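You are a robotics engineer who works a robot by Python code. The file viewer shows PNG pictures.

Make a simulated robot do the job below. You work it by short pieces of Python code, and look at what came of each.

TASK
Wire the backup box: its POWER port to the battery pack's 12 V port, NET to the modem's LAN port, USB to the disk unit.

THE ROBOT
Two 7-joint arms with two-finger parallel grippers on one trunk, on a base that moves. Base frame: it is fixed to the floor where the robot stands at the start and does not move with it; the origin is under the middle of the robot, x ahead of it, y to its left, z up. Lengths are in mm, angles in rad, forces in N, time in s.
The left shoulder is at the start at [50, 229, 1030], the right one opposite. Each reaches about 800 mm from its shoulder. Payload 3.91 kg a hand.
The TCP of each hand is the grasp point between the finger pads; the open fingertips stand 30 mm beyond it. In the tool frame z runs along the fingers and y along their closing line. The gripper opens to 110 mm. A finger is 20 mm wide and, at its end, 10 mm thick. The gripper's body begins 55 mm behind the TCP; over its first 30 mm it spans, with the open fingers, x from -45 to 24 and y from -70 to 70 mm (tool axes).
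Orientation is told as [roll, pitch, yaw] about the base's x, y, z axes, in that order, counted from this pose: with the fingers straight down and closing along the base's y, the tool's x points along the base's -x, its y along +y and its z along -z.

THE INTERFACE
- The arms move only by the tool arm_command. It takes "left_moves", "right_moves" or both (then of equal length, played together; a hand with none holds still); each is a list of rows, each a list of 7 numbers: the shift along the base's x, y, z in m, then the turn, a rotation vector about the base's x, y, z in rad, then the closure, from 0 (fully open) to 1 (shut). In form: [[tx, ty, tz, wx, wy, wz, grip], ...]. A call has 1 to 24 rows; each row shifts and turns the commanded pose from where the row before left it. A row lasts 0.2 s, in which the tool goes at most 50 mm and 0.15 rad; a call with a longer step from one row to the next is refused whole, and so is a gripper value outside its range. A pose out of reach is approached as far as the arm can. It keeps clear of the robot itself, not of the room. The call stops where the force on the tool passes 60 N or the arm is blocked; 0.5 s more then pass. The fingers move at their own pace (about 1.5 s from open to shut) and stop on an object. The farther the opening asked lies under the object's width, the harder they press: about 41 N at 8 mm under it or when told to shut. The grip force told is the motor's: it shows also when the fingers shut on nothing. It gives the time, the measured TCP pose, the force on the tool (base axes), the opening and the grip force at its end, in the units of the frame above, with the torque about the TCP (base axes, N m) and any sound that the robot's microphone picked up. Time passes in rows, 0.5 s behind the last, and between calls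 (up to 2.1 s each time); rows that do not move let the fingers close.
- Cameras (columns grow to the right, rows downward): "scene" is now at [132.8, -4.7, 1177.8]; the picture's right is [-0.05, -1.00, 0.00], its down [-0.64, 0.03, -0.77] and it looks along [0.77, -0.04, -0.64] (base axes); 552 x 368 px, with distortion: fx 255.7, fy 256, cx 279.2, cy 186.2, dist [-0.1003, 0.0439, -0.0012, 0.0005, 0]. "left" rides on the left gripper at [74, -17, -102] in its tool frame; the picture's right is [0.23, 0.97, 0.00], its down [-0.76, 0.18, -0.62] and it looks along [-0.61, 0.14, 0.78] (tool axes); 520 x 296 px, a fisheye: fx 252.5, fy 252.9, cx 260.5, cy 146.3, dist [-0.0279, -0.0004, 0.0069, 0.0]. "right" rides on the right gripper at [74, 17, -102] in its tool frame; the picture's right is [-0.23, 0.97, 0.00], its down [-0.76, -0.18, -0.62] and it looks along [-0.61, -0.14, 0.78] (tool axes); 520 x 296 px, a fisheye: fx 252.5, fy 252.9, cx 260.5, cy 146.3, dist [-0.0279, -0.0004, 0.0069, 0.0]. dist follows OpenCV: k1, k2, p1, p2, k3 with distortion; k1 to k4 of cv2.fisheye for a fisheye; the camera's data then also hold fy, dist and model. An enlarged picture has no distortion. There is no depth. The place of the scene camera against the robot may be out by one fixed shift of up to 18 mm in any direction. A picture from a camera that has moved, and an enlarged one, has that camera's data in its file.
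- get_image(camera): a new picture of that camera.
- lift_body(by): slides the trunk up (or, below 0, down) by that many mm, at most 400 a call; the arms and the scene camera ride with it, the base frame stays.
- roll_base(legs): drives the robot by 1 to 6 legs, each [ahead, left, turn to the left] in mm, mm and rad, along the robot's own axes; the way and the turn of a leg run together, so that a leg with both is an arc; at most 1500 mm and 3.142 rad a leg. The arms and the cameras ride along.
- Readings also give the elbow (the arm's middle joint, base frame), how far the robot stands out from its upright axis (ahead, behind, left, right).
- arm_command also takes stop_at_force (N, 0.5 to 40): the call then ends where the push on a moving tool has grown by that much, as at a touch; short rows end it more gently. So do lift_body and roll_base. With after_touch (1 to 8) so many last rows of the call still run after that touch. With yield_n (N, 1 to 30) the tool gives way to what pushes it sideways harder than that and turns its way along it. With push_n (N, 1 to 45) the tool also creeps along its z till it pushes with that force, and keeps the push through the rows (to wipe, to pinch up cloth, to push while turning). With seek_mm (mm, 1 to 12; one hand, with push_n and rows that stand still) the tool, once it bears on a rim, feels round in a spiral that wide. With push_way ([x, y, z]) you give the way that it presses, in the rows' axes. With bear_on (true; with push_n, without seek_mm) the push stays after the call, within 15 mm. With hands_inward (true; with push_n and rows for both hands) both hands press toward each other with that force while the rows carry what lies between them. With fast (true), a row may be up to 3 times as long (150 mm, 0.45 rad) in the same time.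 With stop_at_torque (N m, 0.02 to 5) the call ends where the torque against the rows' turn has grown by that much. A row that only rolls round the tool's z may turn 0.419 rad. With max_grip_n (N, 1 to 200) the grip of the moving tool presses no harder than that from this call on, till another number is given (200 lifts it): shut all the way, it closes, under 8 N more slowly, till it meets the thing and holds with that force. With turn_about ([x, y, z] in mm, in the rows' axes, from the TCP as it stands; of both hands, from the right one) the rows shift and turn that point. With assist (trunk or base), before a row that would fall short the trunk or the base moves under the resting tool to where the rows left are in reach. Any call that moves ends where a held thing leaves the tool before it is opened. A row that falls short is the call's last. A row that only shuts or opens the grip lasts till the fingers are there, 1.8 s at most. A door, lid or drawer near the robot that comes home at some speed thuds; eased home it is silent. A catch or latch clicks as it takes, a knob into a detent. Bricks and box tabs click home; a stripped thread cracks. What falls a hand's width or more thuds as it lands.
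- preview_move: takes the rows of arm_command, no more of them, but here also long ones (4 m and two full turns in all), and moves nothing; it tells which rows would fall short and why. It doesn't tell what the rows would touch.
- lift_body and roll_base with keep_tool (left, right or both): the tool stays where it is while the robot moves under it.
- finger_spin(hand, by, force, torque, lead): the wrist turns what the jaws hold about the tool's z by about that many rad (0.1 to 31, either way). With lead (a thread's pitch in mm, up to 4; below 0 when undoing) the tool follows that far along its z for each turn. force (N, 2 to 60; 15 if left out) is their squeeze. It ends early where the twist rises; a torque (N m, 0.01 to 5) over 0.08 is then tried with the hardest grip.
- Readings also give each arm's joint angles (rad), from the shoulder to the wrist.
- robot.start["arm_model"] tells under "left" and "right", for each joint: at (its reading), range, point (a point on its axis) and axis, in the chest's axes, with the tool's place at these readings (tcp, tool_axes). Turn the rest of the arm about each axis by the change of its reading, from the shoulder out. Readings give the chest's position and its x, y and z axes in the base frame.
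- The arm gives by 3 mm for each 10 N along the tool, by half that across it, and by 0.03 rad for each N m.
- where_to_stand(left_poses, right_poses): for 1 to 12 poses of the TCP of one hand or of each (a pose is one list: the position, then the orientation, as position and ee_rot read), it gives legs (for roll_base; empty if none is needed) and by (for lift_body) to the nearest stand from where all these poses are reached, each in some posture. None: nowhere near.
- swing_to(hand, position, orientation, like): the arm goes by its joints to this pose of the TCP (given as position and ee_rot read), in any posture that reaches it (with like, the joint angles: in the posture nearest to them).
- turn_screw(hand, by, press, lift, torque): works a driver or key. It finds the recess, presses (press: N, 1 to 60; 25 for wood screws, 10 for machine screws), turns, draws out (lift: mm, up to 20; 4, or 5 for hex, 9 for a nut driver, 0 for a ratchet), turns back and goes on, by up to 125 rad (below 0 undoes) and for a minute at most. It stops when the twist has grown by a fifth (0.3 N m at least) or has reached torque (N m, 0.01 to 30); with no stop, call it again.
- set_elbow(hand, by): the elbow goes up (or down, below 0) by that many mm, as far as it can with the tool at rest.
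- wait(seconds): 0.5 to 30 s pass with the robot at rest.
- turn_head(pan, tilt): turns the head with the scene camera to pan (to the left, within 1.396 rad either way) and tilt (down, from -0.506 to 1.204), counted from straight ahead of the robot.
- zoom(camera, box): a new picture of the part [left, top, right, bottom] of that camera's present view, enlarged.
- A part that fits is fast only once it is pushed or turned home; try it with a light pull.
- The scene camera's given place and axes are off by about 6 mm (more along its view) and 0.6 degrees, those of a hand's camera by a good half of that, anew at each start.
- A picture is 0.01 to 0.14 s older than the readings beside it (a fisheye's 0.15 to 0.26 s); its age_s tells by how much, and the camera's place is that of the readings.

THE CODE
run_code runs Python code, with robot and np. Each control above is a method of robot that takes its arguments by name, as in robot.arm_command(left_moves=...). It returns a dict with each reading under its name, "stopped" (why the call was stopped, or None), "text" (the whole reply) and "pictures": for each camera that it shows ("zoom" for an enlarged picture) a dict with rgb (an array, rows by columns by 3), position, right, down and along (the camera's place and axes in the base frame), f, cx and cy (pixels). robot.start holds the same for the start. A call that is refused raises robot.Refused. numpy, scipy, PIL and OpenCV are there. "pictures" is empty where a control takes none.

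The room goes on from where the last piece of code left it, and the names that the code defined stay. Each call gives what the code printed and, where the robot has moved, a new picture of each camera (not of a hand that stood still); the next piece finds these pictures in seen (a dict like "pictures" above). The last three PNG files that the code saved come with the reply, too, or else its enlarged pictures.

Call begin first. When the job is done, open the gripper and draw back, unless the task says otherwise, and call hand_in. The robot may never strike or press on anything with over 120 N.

Request:
begin()

```text
The code runs in /workdir/runs/start0.
time: 0.0
left_position: [470.8, 230.6, 965.3]
left_ee_rot: [0.001, -0.002, -0.001]
left_force: [0.1, -0.9, 0.4]
left_ft_torque: [0.02, 0.02, -0.01]
left_grip_width: 109.9
left_finger_force: 0.0
left_joint angles: [1.518, 0.763, -1.096, 1.669, 1.574, -2.011, 0.897]
left_elbow: [286.8, 428.4, 1026.1]
right_position: [341.3, -89.7, 921.9]
right_ee_rot: [-0.002, 0.0, 0.0]
right_force: [0.6, -0.1, 0.9]
right_ft_torque: [-0.03, -0.01, 0.02]
right_grip_width: 109.9
right_finger_force: 0.1
right_joint angles: [1.37, 0.497, -1.068, 2.122, -1.51, 2.009, -1.548]
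right_elbow: [328.8, -363.2, 981.2]
trunk travel left (down, up): [-250.0, 253.0]
robot x, y, heading: [-3.0, -1.6, -0.0]
stands out: [519.0, 295.0, 503.0, 430.0]
chest position: [0.0, 0.3, 1029.0]
chest axes: [[1.0, 0.0, 0.0], [0.0, 1.0, 0.0], [0.0, 0.0, 1.0]]
head pan, tilt: [-0.045, 0.693]
at 0 s; pictures: scene, right, left
```

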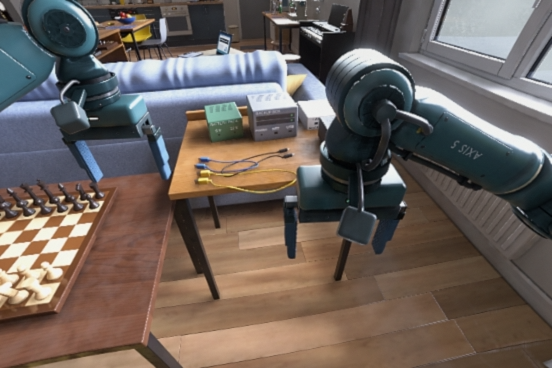

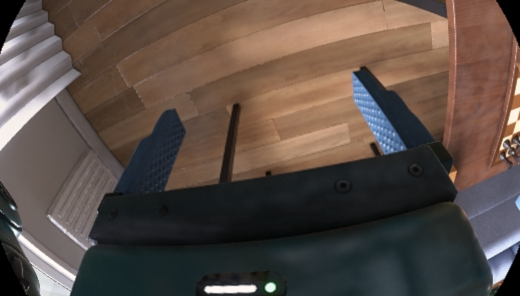

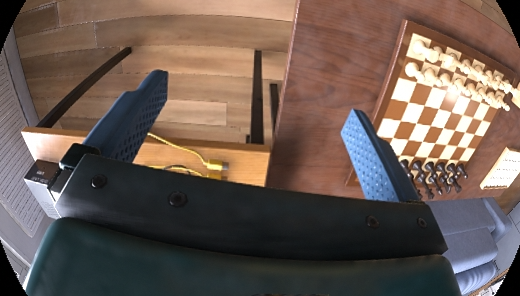

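```python
print(robot.start.keys())
print(robot.start['arm_model'])
r=robot.zoom(camera='scene',box=[160,80,344,203])
print(r['text'])
z=r['pictures']['zoom'];print({k:v for k,v in z.items() if k!='rgb'}, z['rgb'].shape)
for c in robot.start['pictures']:
    print(c,{k:v for k,v in robot.start['pictures'][c].items() if k!='rgb'})
```

```text
dict_keys(['stopped', 'text', 'time', 'left_position', 'left_ee_rot', 'left_force', 'left_ft_torque', 'left_grip_width', 'left_finger_force', 'left_joint angles', 'left_elbow', 'right_position', 'right_ee_rot', 'right_force', 'right_ft_torque', 'right_grip_width', 'right_finger_force', 'right_joint angles', 'right_elbow', 'trunk travel left (down, up)', 'robot x, y, heading', 'stands out', 'chest position', 'chest axes', 'head pan, tilt', 'pictures', 'arm_model'])
{'left': {'at': [1.51861, 0.76341, -1.09694, 1.66871, 1.57516, -2.0101, 0.89727], 'range': [[-1.15192, 2.96706], [-0.40143, 2.56563], [-2.56563, 2.56563], [0.03491, 2.51327], [-2.86234, 2.86234], [-2.00713, 2.00713], [-3.00197, 3.00197]], 'point': [[50.0, 164.6, 0.0], [50.0, 229.0, 0.0], [117.1, 293.3, -3.5], [286.4, 430.5, -3.2], [356.2, 375.1, 37.7], [471.4, 230.8, 124.5], [471.4, 230.8, 69.5]], 'axis': [[0.0, -1.0, 0.0], [0.0521, 0.0, 0.9986], [-0.7215, -0.6914, 0.0377], [0.2687, -0.3297, -0.9051], [-0.5646, 0.7074, -0.4253], [-0.7816, -0.6238, 0.0], [-0.0001, 0.0, 1.0]], 'slides': [False, False, False, False, False, False, False], 'tcp': [471.4, 230.8, -65.5], 'tool_axes': [[-1.0, -0.0001, -0.0001], [-0.0001, 1.0, 0.0], [0.0001, 0.0, -1.0]]}, 'right': {'at': [1.37096, 0.49794, -1.06744, 2.12284, -1.50884, 2.00852, -1.54741], 'range': [[-1.15192, 2.96706], [-0.40143, 2.56563], [-2.56563, 2.56563], [0.03491, 2.51327], [-2.86234, 2.86234], [-2.00713, 2.00713], [-3.00197,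 3.00197]], 'point': [[50.0, -164.6, 0.0], [50.0, -229.0, 0.0], [130.1, -273.4, -16.2], [327.1, -361.7, -46.3], [345.0, -274.8, -4.5], [340.7, -90.0, 81.8], [340.7, -90.0, 26.8]], 'axis': [[0.0, -1.0, 0.0], [-0.1985, 0.0, -0.9801], [0.8611, -0.4776, -0.1744], [-0.0519, -0.4238, 0.9043], [-0.021, 0.9058, 0.4233], [-0.9997, -0.0232, 0.0002], [-0.0002, -0.0007, -1.0]], 'slides': [False, False, False, False, False, False, False], 'tcp': [340.7, -90.1, -108.2], 'tool_axes': [[-1.0, 0.0001, 0.0002], [0.0001, 1.0, -0.0007], [-0.0002, -0.0007, -1.0]]}}
2.91 times; it has an f, cx and cy of its own
{'position': array([ 132.8,   -4.7, 1177.8]), 'right': array([-0.0457, -0.999 ,  0.    ]), 'down': array([-0.6381,  0.0292, -0.7694]), 'along': array([ 0.7686, -0.0351, -0.6387]), 'f': 744.6, 'cx': 359.2, 'cy': 320.7, 'age_s': 0.025} (372, 552, 3)
scene {'position': array([ 132.8,   -4.7, 1177.8]), 'right': array([-0.0457, -0.999 ,  0.    ]), 'down': array([-0.6381,  0.0292, -0.7694]), 'along': array([ 0.7686, -0.0351, -0.6387]), 'f': 255.7, 'cx': 279.2, 'cy': 186.2, 'fy': 256.0, 'dist': array([-0.1003,  0.0439, -0.0012,  0.0005,  0.    ]), 'model': 'radial', 'age_s': 0.025}
right {'position': array([ 266.7,  -72.8, 1022.9]), 'right': array([ 0.2276,  0.9737, -0.0013]), 'down': array([ 0.7622, -0.1774,  0.6226]), 'along': array([ 0.6061, -0.1426, -0.7826]), 'f': 252.5, 'cx': 260.5, 'cy': 146.3, 'fy': 252.9, 'dist': array([-0.0279, -0.0004,  0.0069,  0.    ]), 'model': 'fisheye', 'age_s': 0.197}
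left {'position': array([ 396.9,  213.7, 1066.3]), 'right': array([-2.275e-01,  9.737e-01,  4.000e-04]), 'down': array([0.7621, 0.1778, 0.6227]), 'along': array([ 0.6062,  0.1419, -0.7825]), 'f': 252.5, 'cx': 260.5, 'cy': 146.3, 'fy': 252.9, 'dist': array([-0.0279, -0.0004,  0.0069,  0.    ]), 'model': 'fisheye', 'age_s': 0.188}
at 0 s; pictures: 002_zoom.png
```

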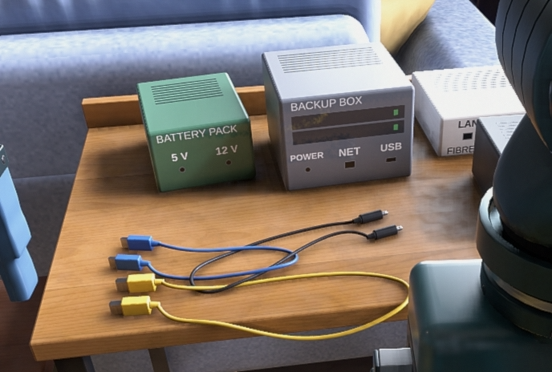

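```python
import cv2, json
from PIL import Image
from scipy.spatial.transform import Rotation as Rot
np.set_printoptions(precision=3,suppress=True,linewidth=150)
def ray(p,u,v):
    m=p.get('model')
    K=np.array([[p['f'],0,p['cx']],[0,p.get('fy',p['f']),p['cy']],[0,0,1.]])
    pt=np.array([[[u,v]]],float)
    if m=='fisheye': n=cv2.fisheye.undistortPoints(pt,K,np.array(p['dist'],float))[0,0]
    elif m=='radial': n=cv2.undistortPoints(pt,K,np.array(p['dist'],float))[0,0]
    else: n=np.array([(u-p['cx'])/p['f'],(v-p['cy'])/p['f']])
    d=n[0]*np.array(p['right'])+n[1]*np.array(p['down'])+np.array(p['along'])
    return np.array(p['position'],float),d/np.linalg.norm(d)
def onplane(p,u,v,val,ax=2):
    o,d=ray(p,u,v); return o+d*(val-o[ax])/d[ax]
def proj(p,X):
    X=np.atleast_2d(np.array(X,float))-p['position']
    c=np.stack([X@p['right'],X@p['down'],X@p['along']],1)
    K=np.array([[p['f'],0,p['cx']],[0,p.get('fy',p['f']),p['cy']],[0,0,1.]])
    m=p.get('model')
    if m=='fisheye': o=cv2.fisheye.projectPoints(c[:,None],np.zeros(3),np.zeros(3),K,np.array(p['dist'],float))[0][:,0]
    elif m=='radial': o=cv2.projectPoints(c[:,None],np.zeros(3),np.zeros(3),K,np.array(p['dist'],float))[0][:,0]
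    else: o=c[:,:2]/c[:,2:]*p['f']+[p['cx'],p['cy']]
    return o.squeeze()
def tri(obs):
    A=np.zeros((3,3));b=np.zeros(3);rs=[]
    for p,u,v in obs:
        o,d=ray(p,u,v);M=np.eye(3)-np.outer(d,d);A+=M;b+=M@o;rs.append((o,M))
    X=np.linalg.solve(A,b)
    return X,np.array([np.linalg.norm(M@(X-o)) for o,M in rs])
R0=np.array([[-1,0,0],[0,1,0],[0,0,-1.]])
def e2R(e): return Rot.from_euler('xyz',e).as_matrix()@R0
def R2e(R): return Rot.from_matrix(R@R0.T).as_euler('xyz')
last=robot.start
print(robot.preview_move(right_moves=[[-0.03,-0.22,0.06,0,0,0,0]])['text'])
r=robot.arm_command(right_moves=[[-0.03/6,-0.22/6,0.06/6,0,0,0,0]]*6)
print(r['text'])
```

```text
every row is in reach
time: 1.7
left_position: [470.8, 230.7, 965.2]
left_ee_rot: [0.001, -0.002, -0.001]
left_force: [-0.5, 0.5, -0.3]
left_ft_torque: [0.01, 0.02, 0.03]
left_grip_width: 109.9
left_finger_force: 0.1
left_joint angles: [1.52, 0.763, -1.096, 1.667, 1.576, -2.011, 0.897]
left_elbow: [283.6, 431.2, 1028.2]
right_position: [311.7, -307.6, 980.3]
right_ee_rot: [0.0, 0.0, 0.002]
right_force: [0.4, 0.3, 0.3]
right_ft_torque: [-0.04, 0.0, 0.02]
right_grip_width: 109.9
right_finger_force: 0.0
right_joint angles: [1.726, 1.326, -1.197, 2.218, -1.204, 1.955, -2.171]
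right_elbow: [143.4, -525.5, 1049.2]
right joints allow a turn about the tool's z of: [5.236, -0.873]
trunk travel left (down, up): [-250.0, 253.0]
robot x, y, heading: [-3.0, -1.6, -0.0]
stands out: [519.0, 295.0, 503.0, 591.0]
chest position: [-0.5, 0.7, 1029.6]
chest axes: [[1.0, 0.0001, 0.0], [-0.0001, 1.0, -0.0001], [0.0, 0.0001, 1.0]]
head pan, tilt: [-0.045, 0.693]
at 2 s; pictures: scene, right
```

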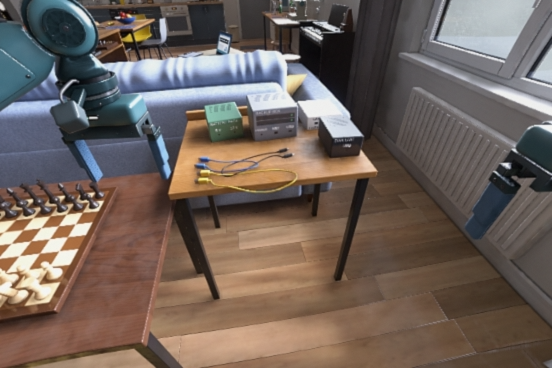

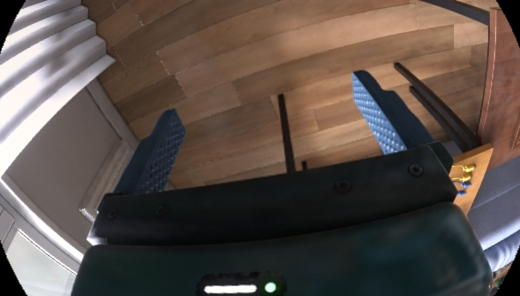

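```python
S0=seen['scene']
for nm,(u,v) in dict(legFL=(216,298),legFR=(337,279),legBL=(217,228),legBR=(314,215)).items(): print(nm,onplane(S0,u,v,0))
for h in (650,700,750):
    print(h,[onplane(S0,u,v,h) for u,v in [(168,194),(378,171),(187,120)]], [onplane(S0,u,v,h) for u,v in [(147,346),(172,172)]])
Z1=robot.zoom(camera='scene',box=[280,90,380,170])['pictures']['zoom']
Z2=robot.zoom(camera='scene',box=[190,135,305,205])['pictures']['zoom']
Z3=robot.zoom(camera='scene',box=[200,85,305,150])['pictures']['zoom']
```

```text
legFL [724.129 272.147   0.   ]
legFR [ 798.946 -328.795    0.   ]
legBL [1169.76   325.863    0.   ]
legBR [1252.506 -277.42     0.   ]
650 [array([744.011, 320.224, 650.   ]), array([ 834.531, -385.515,  650.   ]), array([1284.17 ,  387.098,  650.   ])] [array([304.163, 238.773, 650.   ]), array([861.855, 340.12 , 650.   ])]
700 [array([686.021, 289.406, 700.   ]), array([ 767.953, -349.375,  700.   ]), array([1174.932,  349.935,  700.   ])] [array([287.905, 215.682, 700.   ]), array([792.685, 307.414, 700.   ])]
750 [array([628.031, 258.588, 750.   ]), array([ 701.375, -313.235,  750.   ]), array([1065.694,  312.772,  750.   ])] [array([271.646, 192.592, 750.   ]), array([723.514, 274.708, 750.   ])]
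at 2 s; pictures: 006_zoom.png, 007_zoom.png, 008_zoom.png
```

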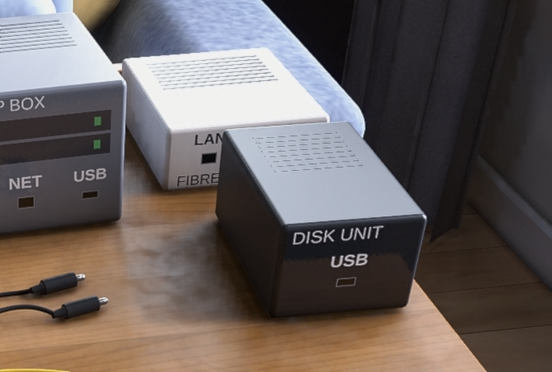

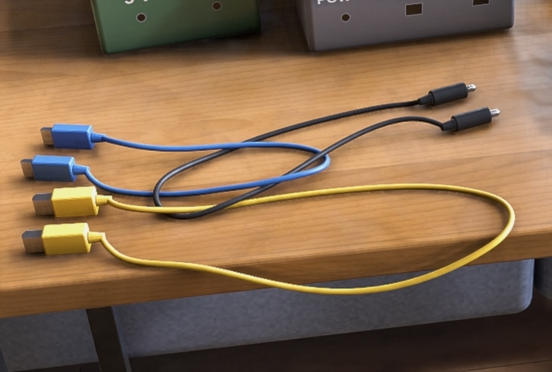

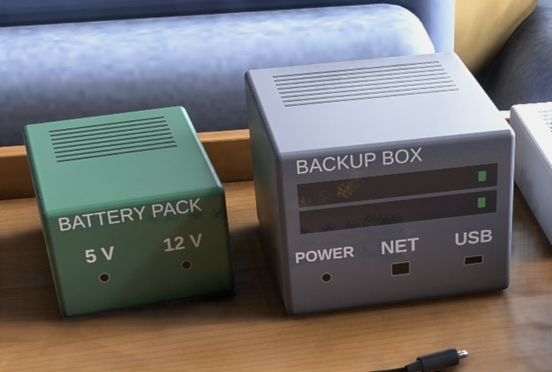

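```python
r=robot.turn_head(pan=0.0,tilt=1.2)
print(r['text'])
S1=r['pictures'].get('scene')
```

```text
time: 3.0
left_position: [470.8, 230.6, 965.3]
left_ee_rot: [0.001, -0.002, -0.001]
left_force: [0.3, -0.5, -0.3]
left_ft_torque: [0.02, 0.01, 0.0]
left_grip_width: 109.9
left_finger_force: 0.0
left_joint angles: [1.52, 0.763, -1.096, 1.669, 1.576, -2.012, 0.897]
left_elbow: [287.8, 428.5, 1027.7]
right_position: [311.4, -307.7, 980.3]
right_ee_rot: [-0.002, 0.0, 0.0]
right_force: [-1.1, 0.6, 0.0]
right_ft_torque: [0.01, 0.01, 0.02]
right_grip_width: 109.9
right_finger_force: 0.0
right_joint angles: [1.726, 1.325, -1.197, 2.22, -1.204, 1.957, -2.168]
right_elbow: [143.4, -525.5, 1049.2]
trunk travel left (down, up): [-250.0, 253.0]
robot x, y, heading: [-3.0, -1.6, -0.0]
stands out: [519.0, 295.0, 503.0, 591.0]
chest position: [-0.5, 0.6, 1029.6]
chest axes: [[1.0, 0.0, 0.0], [0.0, 1.0, 0.0], [0.0, 0.0, 1.0]]
head pan, tilt: [0.002, 1.201]
at 3 s; pictures: scene
```

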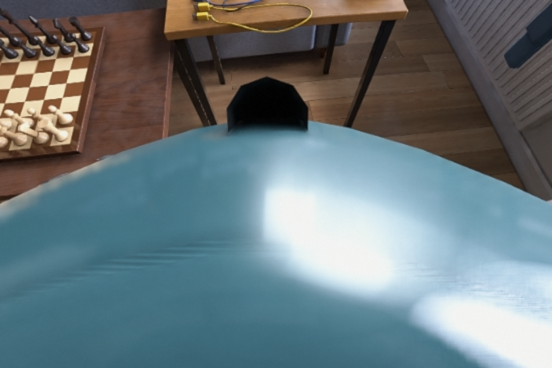

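```python
def cur(h,r=None):
    r=r or last
    return np.array(r[h+'_position'],float), e2R(r[h+'_ee_rot'])
def brief(r,hs=('left','right')):
    print('t',r['time'],'stopped:',r['stopped'])
    for h in hs:
        print(' ',h,np.array(r[h+'_position']),np.array(r[h+'_ee_rot']),'F',np.array(r[h+'_force']),'T',np.array(r[h+'_ft_torque']),'w',r[h+'_grip_width'],'ff',r[h+'_finger_force'])
        print('     q',np.array(r[h+'_joint angles']),'elbow',np.array(r[h+'_elbow']))
    known=('time','left_','right_','trunk','robot x','stands','chest','head','at ')
    for l in r['text'].split('\n'):
        if not l.startswith(known): print('  >',l)
G={'left':0.0,'right':0.0}
def mkrows(p0,Ra,p1,Rb,g,step=40,astep=0.12,n=None):
    d=(np.array(p1,float)-p0); w=Rot.from_matrix(Rb@Ra.T).as_rotvec()
    n=n or max(1,int(np.ceil(max(np.linalg.norm(d)/step,np.linalg.norm(w)/astep))))
    return [list(d/n/1000)+list(w/n)+[g] for _ in range(n)]
def go(h,p=None,R=None,g=None,step=40,astep=0.12,show=True,hold=0,**kw):
    global last
    p0,Ra=cur(h)
    if p is None:p=p0
    if R is None:R=Ra
    R=np.array(R,float)
    if R.shape==(3,):R=e2R(R)
    if g is not None:G[h]=g
    rows=mkrows(p0,Ra,p,R,G[h],step,astep)+[[0]*6+[G[h]]]*hold
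    for i in range(0,len(rows),24):
        last=robot.arm_command(**{h+'_moves':rows[i:i+24]},**kw)
        if last['stopped']:break
    if show:brief(last,(h,))
    return last
def prev(h,p,R):
    p0,Ra=cur(h);R=np.array(R,float)
    if R.shape==(3,):R=e2R(R)
    rows=mkrows(p0,Ra,p,R,G[h],n=20)
    print(robot.preview_move(**{h+'_moves':rows})['text'])
last=robot.turn_head(pan=0.0,tilt=0.75)
prev('right',[330,-300,900],[0,0.75,0])
go('right',[330,-300,900],[0,0.75,0])
```

```text
every row is in reach
t 6.2 stopped: None
  right [ 329.8 -302.4  901.4] [0.002 0.752 0.003] F [-1.2  0.2  0.4] T [0.   0.   0.03] w 109.9 ff 0.1
     q [ 1.84   1.03  -1.883  1.78  -0.929  2.016 -2.328] elbow [ 218.5 -484.8 1070.7]
  > right joints allow a turn about the tool's z of: [5.585, -0.524]
at 6 s; pictures: scene, right
```

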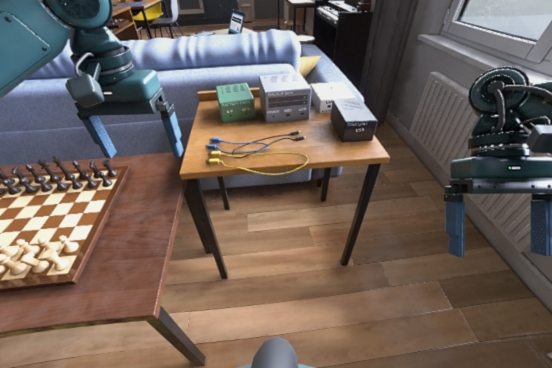

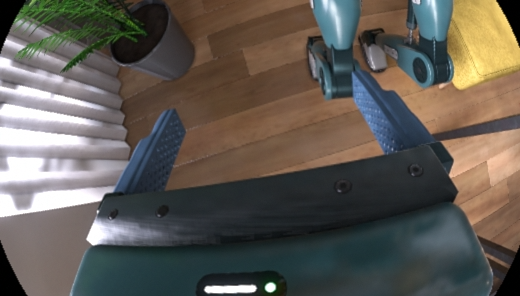

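```python
S2=seen['scene'];L0=robot.start['pictures']['left']
print('chess leg',onplane(S2,200,365,0))
print('table FL',tri([(S0,168,194),(L0,272,147)]))
print('table FR',tri([(S0,378,171),(L0,22,131)]))
for h in (680,700,720,740):print(h,onplane(S2,158,315,h),onplane(S2,182,155,h))
Rr=seen['right']
print('feet',onplane(Rr,316,40,30),onplane(Rr,316,80,30),onplane(Rr,372,35,30),onplane(Rr,378,70,30))
go('right',[330,-280,980],[0,-0.4,0.3])
```

```text
chess leg [348.552 313.248   0.   ]
table FL (array([692.93 , 300.112, 687.892]), array([6.852, 6.852]))
table FR (array([ 780.824, -356.275,  691.576]), array([1.017, 1.017]))
680 [300.031 228.13  680.   ] [804.245 320.795 680.   ]
700 [293.081 218.841 700.   ] [776.756 307.732 700.   ]
720 [286.13  209.553 720.   ] [749.268 294.669 720.   ]
740 [279.18  200.265 740.   ] [721.779 281.606 740.   ]
feet [-156.925 -109.336   30.   ] [  26.261 -153.113   30.   ] [-147.653  153.938   30.   ] [ 22.738 127.469  30.   ]
t 8.6 stopped: None
  right [ 331.7 -279.6  981.6] [ 0.006 -0.403  0.298] F [ 1.1 -0.2  0.3] T [ 0.02 -0.03 -0.01] w 109.9 ff 0.0
     q [ 2.164  1.457 -1.618  2.407 -1.368  1.562 -2.461] elbow [  95.4 -535.1 1058.3]
  > right joints allow a turn about the tool's z of: [5.411, -0.524]
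at 9 s; pictures: scene, right
```

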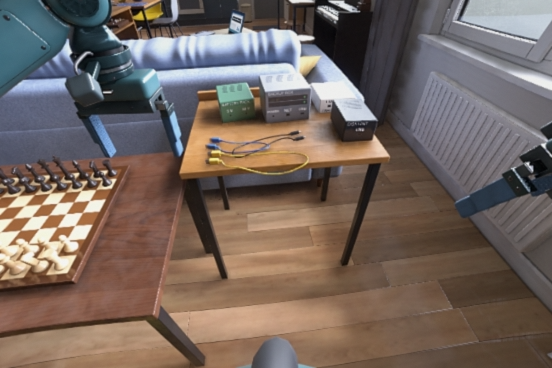

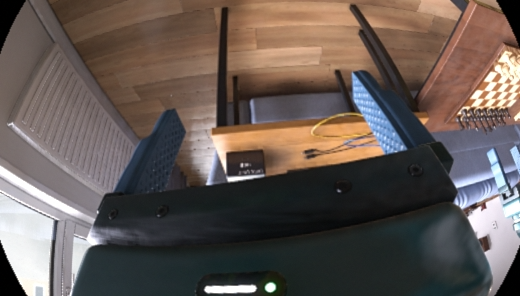

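```python
print('wall foot',onplane(S2,520,290,0),onplane(S2,400,150,0))
last=robot.roll_base(legs=[[0,-120,0],[0,0,0.13],[300,0,0]])
brief(last);print(last['robot x, y, heading'],last['stands out'])
```

```text
wall foot [  641.841 -1170.33      0.   ] [1811.239 -976.987    0.   ]
t 12.8 stopped: None
  left [731.4 206.6 964.6] [ 0.001 -0.001  0.127] F [ 0.2  0.7 -0.4] T [ 0.02 -0.03  0.04] w 109.9 ff 0.0
     q [ 1.524  0.761 -1.096  1.665  1.578 -2.014  0.897] elbow [ 521.4  381.1 1025. ]
  right [ 658.5 -317.6  980.7] [ 0.003 -0.4    0.425] F [-0.4  0.3 -0.3] T [ 0.01  0.02 -0.01] w 109.9 ff 0.1
     q [ 2.164  1.456 -1.618  2.403 -1.367  1.564 -2.459] elbow [ 457.2 -602.7 1057.3]
[292.1, -85.5, 0.132] [519.0, 295.0, 503.0, 597.0]
at 13 s; pictures: scene, right, left
```

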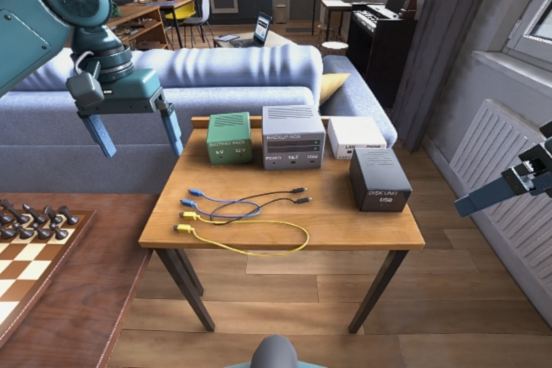

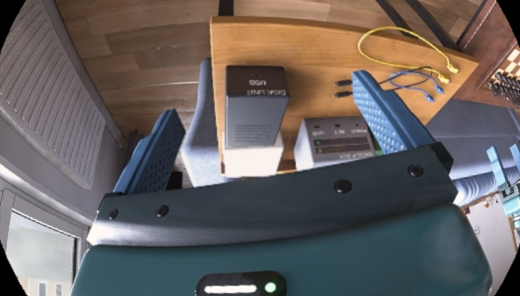

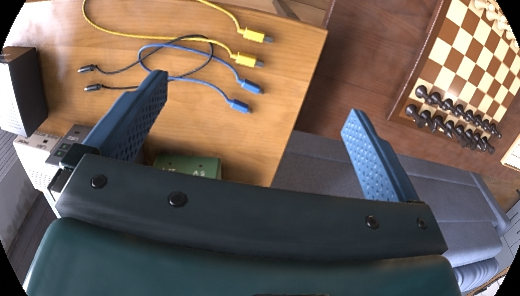

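```python
S3=seen['scene'];L3=seen['left'];R3=seen['right']
Za=robot.zoom(camera='left',box=[205,20,295,125])['pictures']['zoom']
Zb=robot.zoom(camera='scene',box=[165,175,325,265])['pictures']['zoom']
Zc=robot.zoom(camera='scene',box=[300,110,420,215])['pictures']['zoom']
```

```text
at 13 s; pictures: 019_zoom.png, 020_zoom.png, 021_zoom.png
```

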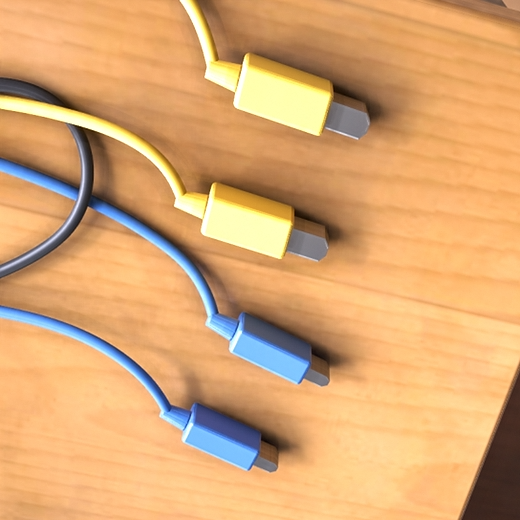

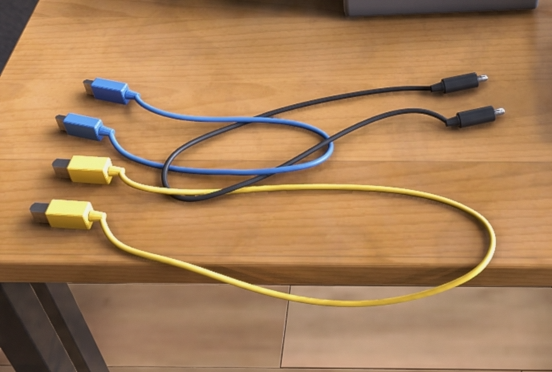

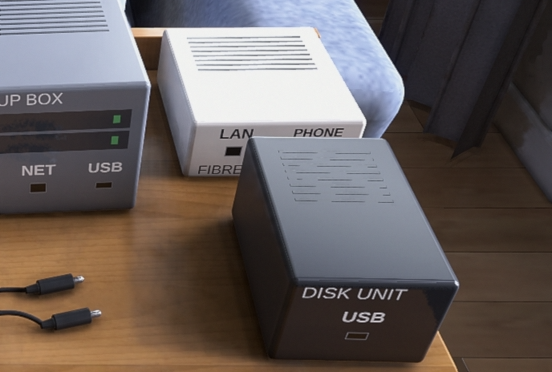

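```python
TH=0.13
def Rz(a): return Rot.from_euler('z',a).as_matrix()
def T(X): return Rz(-TH)@np.array(X,float)   # base -> table-aligned
def B(X): return Rz(TH)@np.array(X,float)
print('robot',T([292,-85.5,0]))
print('FL',tri([(S3,139,241),(L3,328,31),(S0,168,194)]))
print('FR',tri([(S3,425,243),(R3,210,17),(S0,378,171)]))
H=690
for nm,p,u,v in [('disk FL',Zc,270,358),('disk FR',Zc,425,360),('disk BL',Zc,233,217),('modem FL',Zc,184,177),('backup FR',Zc,135,208),('backup FL',S3,265,169),('batt FL',S3,211,165),('batt FR',S3,252,164),('FL',S3,139,241),('FR',S3,425,243)]:
    print(nm,T(onplane(p,u,v,H)))
for nm,p,u,v in [('y1',Zb,69,213),('y2',Zb,90,169),('b1',Zb,83,126),('b2',Zb,110,91),('k1',Zb,476,117),('k2',Zb,460,83)]:
    print(nm,T(onplane(p,u,v,H+8)))
for nm,p,u,v in [('y1',Za,284,94),('y2',Za,248,220),('b1',Za,272,348),('b2',Za,222,437)]:
    print(nm,T(onplane(p,u,v,H+8)))
```

```text
robot [ 278.452 -122.632    0.   ]
FL (array([700.849, 299.054, 689.159]), array([5.446, 6.59 , 2.576]))
FR (array([ 768.22 , -346.922,  701.132]), array([7.266, 5.61 , 2.323]))
disk FL [ 829.388 -321.787  690.   ]
disk FR [ 827.626 -432.948  690.   ]
disk BL [ 988.604 -327.034  690.   ]
modem FL [1044.941 -294.21   690.   ]
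backup FR [1000.667 -244.804  690.   ]
backup FL [996.477 -77.49  690.   ]
batt FL [1015.889   87.714  690.   ]
batt FR [1020.386  -37.016  690.   ]
FL [737.508 201.827 690.   ]
FR [ 732.797 -452.075  690.   ]
y1 [769.579 102.452 698.   ]
y2 [808.541  98.325 698.   ]
b1 [850.431 114.493 698.   ]
b2 [887.775 103.375 698.   ]
k1 [ 860.114 -180.384  698.   ]
k2 [ 897.104 -170.247  698.   ]
y1 [764.01 105.21 698.  ]
y2 [805.125 101.727 698.   ]
b1 [848.391 119.011 698.   ]
b2 [888.48  107.832 698.   ]
at 13 s; pictures: none, as the robot has not moved
```

```python
last=robot.roll_base(legs=[[120,0,0]])
print(last['robot x, y, heading'],last['stands out'])
def ori(pitch,yaw=0,roll=0): return Rz(TH+yaw)@Rot.from_euler('y',pitch).as_matrix()@Rot.from_euler('x',roll).as_matrix()@R0
p=B([1000,-310,900]);R=ori(0.1)
prev('right',p,R)
```

```text
[416.5, -67.3, 0.13] [519.0, 295.0, 503.0, 597.0]
every row is in reach
at 14 s; pictures: scene, right, left
```

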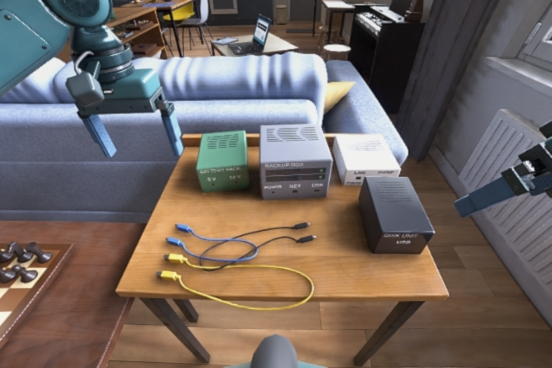

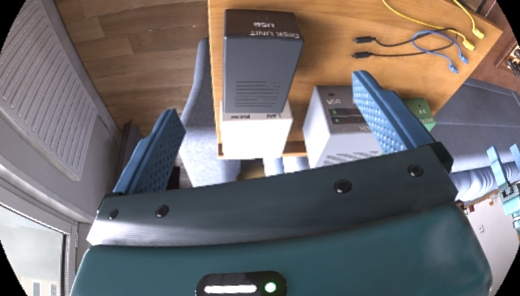

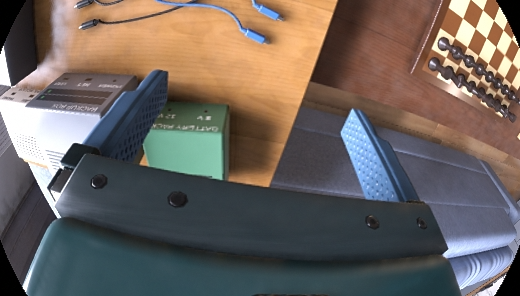

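```python
S4=seen['scene'];L4=seen['left'];R4=seen['right']
go('right',B([1000,-290,900]),ori(0.1))
def snap(cam,box=None):
    if box is None: return robot.get_image(camera=cam)['pictures'][cam]
    return robot.zoom(camera=cam,box=box)['pictures']['zoom']
R5=snap('right')
```

```text
t 16.3 stopped: None
  right [1026.2 -159.7  902.3] [0.006 0.103 0.127] F [-0.5 -0.1  0.4] T [0.   0.02 0.01] w 109.9 ff 0.0
     q [ 1.761  0.307 -1.763  0.841 -1.292  1.681 -2.616] elbow [ 796.2 -320.9 1077.2]
  > right joints allow a turn about the tool's z of: [5.76, -0.349]
at 16 s; pictures: scene, right
```

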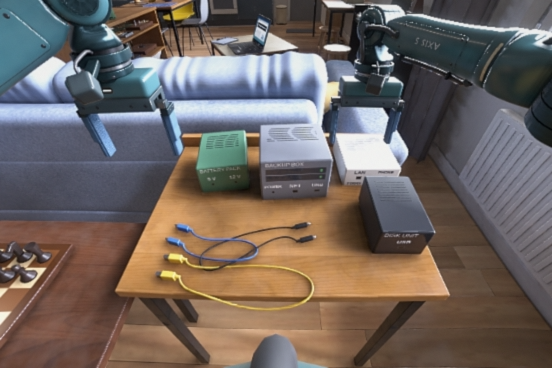

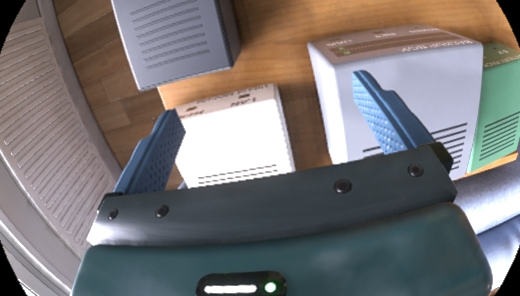

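```python
Z5=snap('right',[130,10,330,150])
go('right',B([930,-270,830]),ori(-0.4))
R6=snap('right')
Z6=snap('right',[160,20,360,170])
```

```text
t 17.7 stopped: None
  right [ 959.9 -147.3  826. ] [-0.009 -0.406  0.134] F [0.4 0.2 0. ] T [-0.02  0.01 -0.03] w 109.9 ff 0.0
     q [ 1.77   0.637 -1.922  1.775 -1.857  1.159 -1.915] elbow [ 767.2 -421.9 1074. ]
  > right joints allow a turn about the tool's z of: [5.061, -1.047]
at 18 s; pictures: scene, right, 028_zoom.png, 031_zoom.png
```

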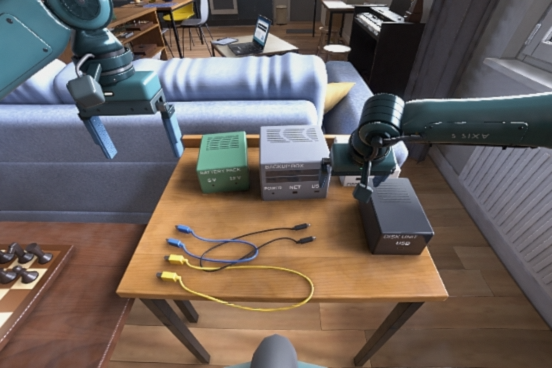

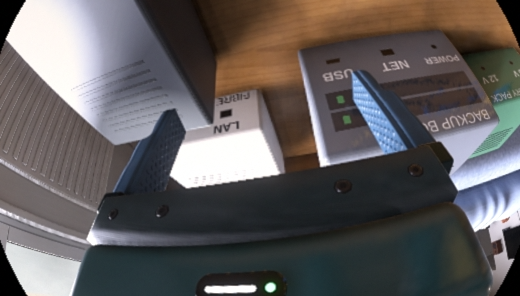

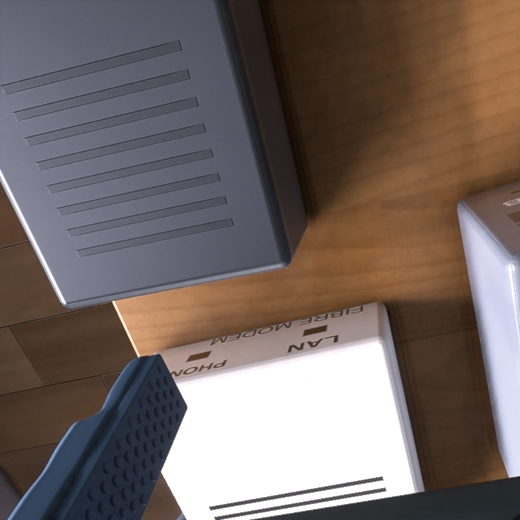

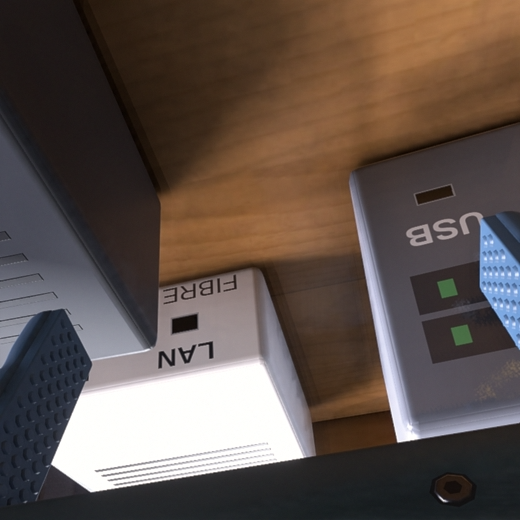

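```python
def tt(nm,obs):
    X,e=tri(obs);print(nm,T(X),e);return T(X)
tt('LAN',[(Z5,315.5,330.5),(Z6,185,323.5)])
tt('LAN',[(Z5,315.5,330.5),(Z6,185,323.5),(Zc,233.5,151)])
tt('disk BL bottom',[(Z5,307,222),(Z6,161,200)])
tt('disk BL top',[(Z5,287,265),(Z6,155,349)])
tt('modem FL bottom',[(Z5,384,303),(Z6,262,268)])
tt('modem FL top',[(Z5,383,338),(Z6,262,360)])
tt('backup FR bottom',[(Z5,459,205),(Z6,351,173)])
tt('backup FR top',[(Z5,514,265),(Z6,408,432)])
tt('USB',[(Z6,435,195),(Zc,104,185.5)])
tt('NET',[(R6,387,52),(Zc,38,188)])
print(T(Z5['position']),T(Z6['position']))
```

```text
LAN [1035.954 -323.767  725.759] [0.227 0.227]
LAN [1035.364 -325.774  725.882] [1.868 2.322 4.19 ]
disk BL bottom [ 984.058 -316.44   698.457] [0.363 0.363]
disk BL top [ 987.166 -319.705  772.366] [0.487 0.487]
modem FL bottom [1038.009 -283.776  699.263] [0.564 0.564]
modem FL top [1037.101 -287.112  753.894] [0.438 0.438]
backup FR bottom [ 994.451 -234.538  696.621] [0.33 0.33]
backup FR top [ 994.414 -234.661  818.209] [1.042 1.042]
USB [ 975.065 -210.865  736.283] [1.857 1.857]
NET [ 975.385 -158.093  732.793] [1.261 1.261]
[ 933.053 -274.774 1009.5  ] [ 824.393 -253.509  889.4  ]
at 18 s; pictures: none, as the robot has not moved
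```

```python
go('right',B([850,-350,930]),ori(-0.3))
p=B([830,20,830]);R=ori(0.25)
prev('left',p,R)
go('left',p,R)
L7=snap('left')
Z7=snap('left',[150,0,370,170])
```

```text
t 19.0 stopped: None
  right [ 888.6 -239.5  928.8] [ 0.003 -0.3    0.129] F [ 0.2  0.7 -0.4] T [-0.02  0.02 -0.01] w 109.9 ff 0.0
     q [ 2.04   0.99  -1.848  2.04  -1.546  1.405 -2.105] elbow [ 692.4 -512.6 1106.1]
  > right joints allow a turn about the tool's z of: [5.061, -0.873]
every row is in reach
t 20.4 stopped: None
  left [819.8 122.7 832.8] [0.002 0.255 0.131] F [ 0.1  0.2 -0.3] T [0.03 0.02 0.02] w 109.9 ff 0.1
     q [ 1.457  0.602 -1.475  1.676  1.707 -1.733  1.089] elbow [ 671.1  358.4 1003.9]
  > left joints allow a turn about the tool's z of: [4.014, -1.92]
at 20 s; pictures: scene, right, left, 037_zoom.png
```

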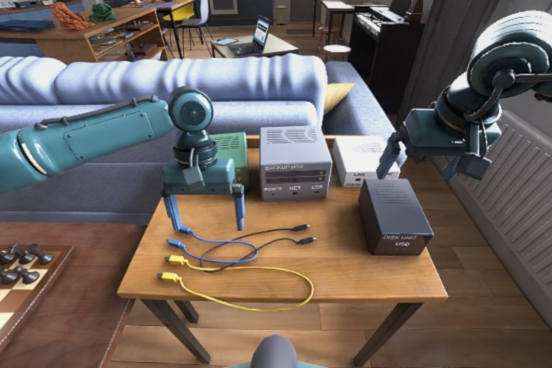

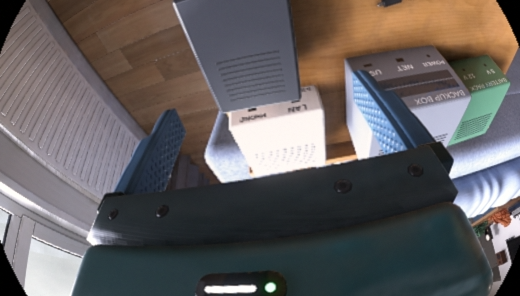

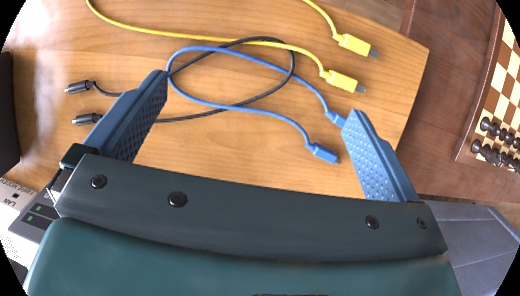

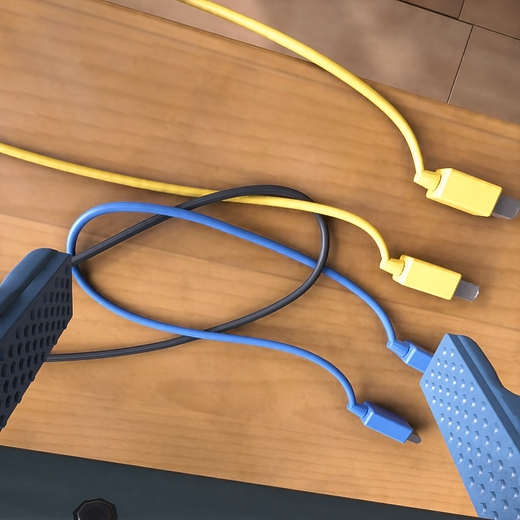

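```python
Z7a=snap('left',[160,25,260,125])
Z7b=snap('left',[310,20,390,100])
Z7c=snap('left',[290,95,365,170])
```

```text
at 20 s; pictures: 039_zoom.png, 040_zoom.png, 041_zoom.png
```

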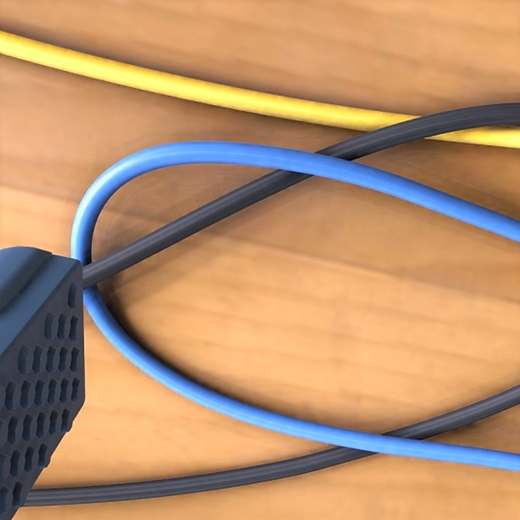

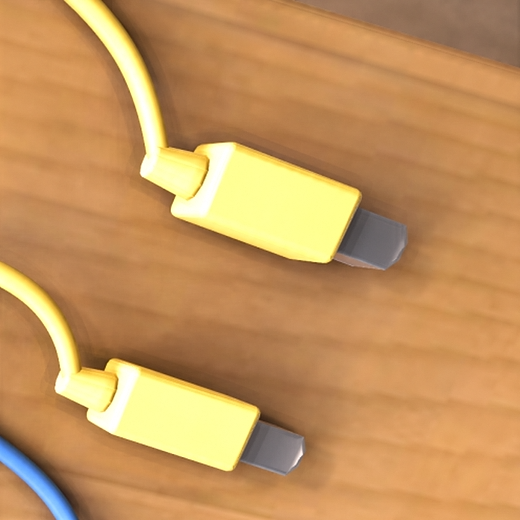

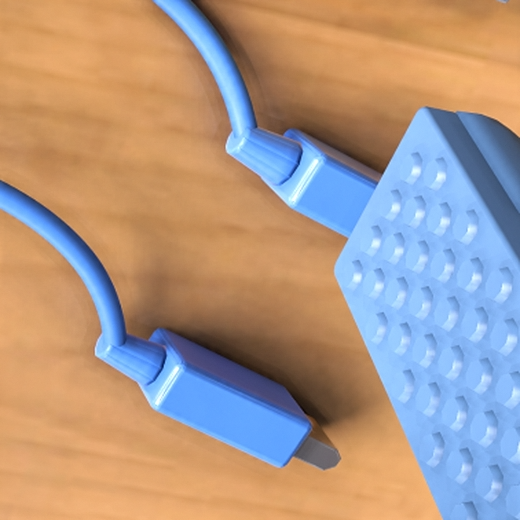

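```python
p=B([840,170,790]);R=ori(-0.3,-np.pi/2)
prev('left',p,R)
p=B([830,60,790]);R=ori(-0.4,np.pi/2)
prev('left',p,R)
def plen(p,pts,z=697):
    P=np.array([onplane(p,u,v,z) for u,v in pts]);return np.linalg.norm(np.diff(P,axis=0),axis=1).sum()
print('blue',plen(Zb,[(137,97),(155,110),(200,119),(270,120),(320,131),(332,148),(318,163),(270,171),(200,173),(150,163),(120,150),(112,133)]))
print('black',plen(Zb,[(430,89),(360,93),(300,105),(240,124),(190,145),(168,162),(165,185),(185,199),(225,192),(280,168),(330,138),(380,116),(420,111),(448,122)]))
print('yellow',plen(Zb,[(122,172),(135,185),(180,193),(300,186),(400,188),(460,204),(492,235),(480,270),(420,295),(350,303),(280,292),(200,270),(130,252),(108,235),(104,217)]))
```

```text
every row is in reach
every row is in reach
blue 358.8921322659152
black 465.2929499101166
yellow 585.2332436077712
at 20 s; pictures: scene
```

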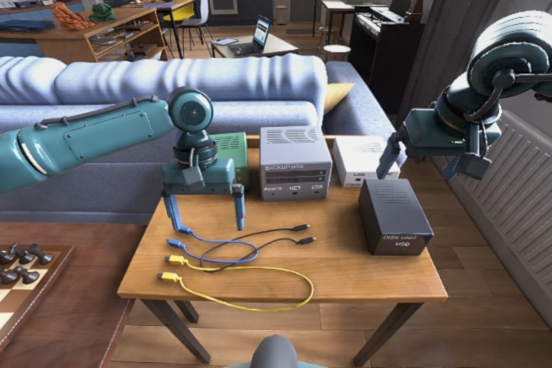

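```python
go('left',B([850,160,830]),ori(-0.5,-np.pi/2))
go('left',B([850,160,770]))
L8=snap('left')
```

```text
t 23.8 stopped: None
  left [822.7 274.7 826.7] [-0.005 -0.506 -1.444] F [-0.9 -0.2 -0.4] T [0.02 0.   0.01] w 109.9 ff 0.0
     q [ 1.211  1.169 -1.241  1.705  1.883 -1.349 -1.11 ] elbow [529.2 457.7 992.4]
  > left joints allow a turn about the tool's z of: [1.92, -4.189]
t 24.7 stopped: None
  left [822.2 266.8 770.1] [-0.004 -0.505 -1.441] F [ 0.5  0.1 -0.2] T [ 0.01  0.01 -0.01] w 109.9 ff 0.0
     q [ 1.103  1.138 -1.272  1.682  1.827 -1.234 -1.152] elbow [527.8 454.2 974.1]
  > left joints allow a turn about the tool's z of: [1.745, -4.189]
at 25 s; pictures: scene, left
```

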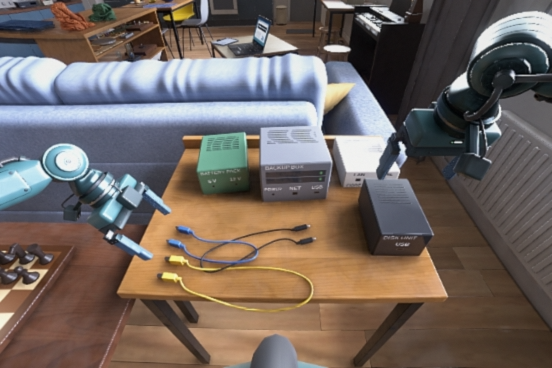

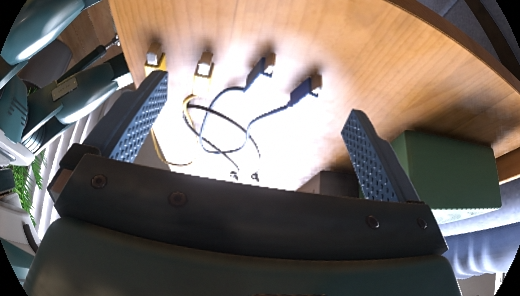

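```python
def save(p,name,rot=False,gam=1.0,scale=1):
    im=p['rgb'] if isinstance(p,dict) else p
    im=(255*(im/255.)**gam).astype(np.uint8)
    if rot: im=im[::-1,::-1]
    im=Image.fromarray(np.ascontiguousarray(im))
    if scale!=1: im=im.resize((int(im.width*scale),int(im.height*scale)),Image.BICUBIC)
    im.save(name)
Z8a=snap('left',[240,35,330,125])
Z8b=snap('left',[135,20,225,110])
save(np.hstack([Z8a['rgb'][::-1,::-1],Z8b['rgb'][::-1,::-1]]),'a.png',gam=0.8)
```

```text
at 25 s; pictures: a.png
```

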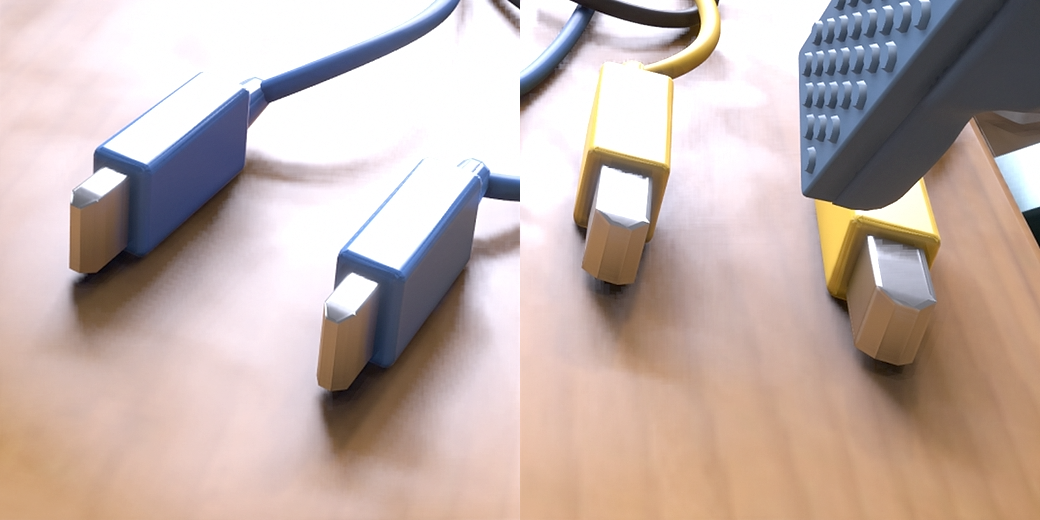

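```python
go('left',B([850,120,840]))
go('left',B([880,-170,790]),ori(-0.2,-np.pi/2))
L9=snap('left')
```

```text
t 25.6 stopped: None
  left [827.7 224.5 838.8] [-0.002 -0.502 -1.441] F [-0.5 -0.6  0.1] T [-0.02  0.    0.  ] w 109.9 ff 0.0
     q [ 1.236  1.091 -1.241  1.782  1.833 -1.33  -0.951] elbow [548.2 448.3 991.4]
  > left joints allow a turn about the tool's z of: [2.094, -4.014]
t 27.7 stopped: None
  left [895.7 -53.5 787.8] [-0.001 -0.194 -1.435] F [ 0.7  1.2 -0.5] T [-0.04  0.01 -0.09] w 109.9 ff 0.0
     q [ 1.377  0.166 -1.475  1.375  1.443 -1.412 -0.374] elbow [729.4 238.4 972.4]
  > left joints allow a turn about the tool's z of: [2.618, -3.665]
at 28 s; pictures: scene, left
```

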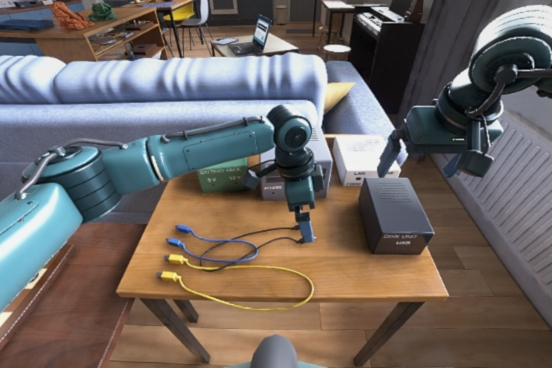

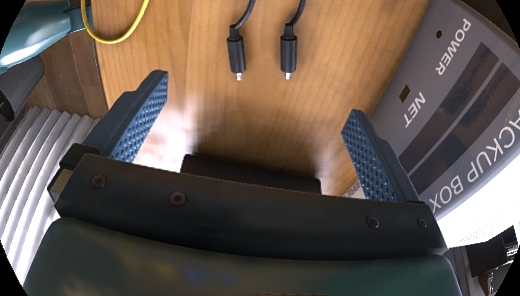

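```python
PORT={'5V':[1018,58,726],'12V':[1018,0,726],'POWER':[995,-103,726],'NET':[995,-156,726],'USB':[995,-208,726],'LAN':[1036,-324,726],'DUSB':[826,-378,726]}
CAL={'left':np.zeros(6),'right':np.zeros(6),'scene':np.zeros(6)}
def axes(p): return np.stack([p['right'],p['down'],p['along']],1)
def orth(M):
    u,s,v=np.linalg.svd(M);return u@v
def fix(p,c=None):
    c=CAL[p['cam']] if c is None else c
    q=dict(p);Rc=p['Rc'];dR=Rot.from_rotvec(Rc@c[3:]).as_matrix()
    q['position']=p['position']+Rc@c[:3]
    for k in('right','down','along'):q[k]=dR@p[k]
    return q
def full(cam):
    p=robot.get_image(camera=cam)['pictures'][cam];p['cam']=cam;p['Rc']=orth(axes(p));return p
def zoomat(F,X,size=60):
    u,v=proj(fix(F),B(X));h,w=F['rgb'].shape[:2]
    if not(0<u<w and 0<v<h):return None
    a=size/2;u=min(max(u,a),w-a);v=min(max(v,a),h-a)
    z=robot.zoom(camera=F['cam'],box=[int(u-a),int(v-a),int(u-a)+size,int(v-a)+size])['pictures']['zoom']
    z['cam']=F['cam'];z['Rc']=F['Rc'];return z
def zbox(F,box):
    z=robot.zoom(camera=F['cam'],box=box)['pictures']['zoom'];z['cam']=F['cam'];z['Rc']=F['Rc'];return z
VIEWS=[]
def portviews(cam,names):
    F=full(cam);out=[]
    for n in names:
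        z=zoomat(F,PORT[n],80)
        if z is not None: VIEWS.append(dict(cam=cam,name=n,z=z));out.append(len(VIEWS)-1)
    return out
def sheet(ids,name='a.png',S=130,cols=8):
    tiles=[]
    for i in ids:
        V=VIEWS[i];z=V['z'];u,v=proj(fix(z),B(PORT[V['name']]))
        im=(255*(z['rgb']/255.)**0.7).astype(np.uint8).copy()
        if V.get('uv') is not None: cv2.drawMarker(im,tuple(np.round(V['uv']).astype(int).tolist()),(255,0,0),cv2.MARKER_CROSS,12,1)
        t=cv2.getRectSubPix(im,(S*3//2,S*3//2),(float(u),float(v)));t=cv2.resize(t,(S,S),interpolation=cv2.INTER_AREA)
        cv2.putText(t,f"{i} {V['name']}",(2,12),0,0.4,(255,255,0),1);tiles.append(t)
    while len(tiles)%cols:tiles.append(np.zeros_like(tiles[0]))
    Image.fromarray(np.vstack([np.hstack(tiles[k:k+cols]) for k in range(0,len(tiles),cols)])).save(name)
portviews('left',['POWER','NET'])
F9=full('left');Z9=zoomat(F9,[878,-175,697],90)
go('left',B([880,-130,800]),ori(-0.4,-0.8));portviews('left',['POWER','NET','USB'])
go('left',B([920,-150,790]),ori(-0.5,0));portviews('left',['POWER','NET','USB'])
save(Z9,'b.png')
sheet(range(len(VIEWS)))
```

```text
t 29.5 stopped: None
  left [887.5 -11.3 804.4] [-0.002 -0.408 -0.669] F [ 0.3 -0.2  0.6] T [-0.04  0.   -0.01] w 109.9 ff 0.0
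     q [ 1.314  0.407 -1.429  1.754  1.14  -1.295  0.543] elbow [699.8 306.3 959.3]
  > left joints allow a turn about the tool's z of: [3.665, -3.316]
t 31.4 stopped: None
  left [931.9 -29.9 788.7] [ 0.006 -0.502  0.126] F [-0.3  0.  -0.2] T [ 0.04  0.03 -0.02] w 109.9 ff 0.1
     q [ 1.302  0.161 -1.475  1.543  0.812 -1.511  1.363] elbow [724.9 236.6 947.6]
  > left joints allow a turn about the tool's z of: [4.538, -2.443]
at 31 s; pictures: scene, left, b.png, a.png
```

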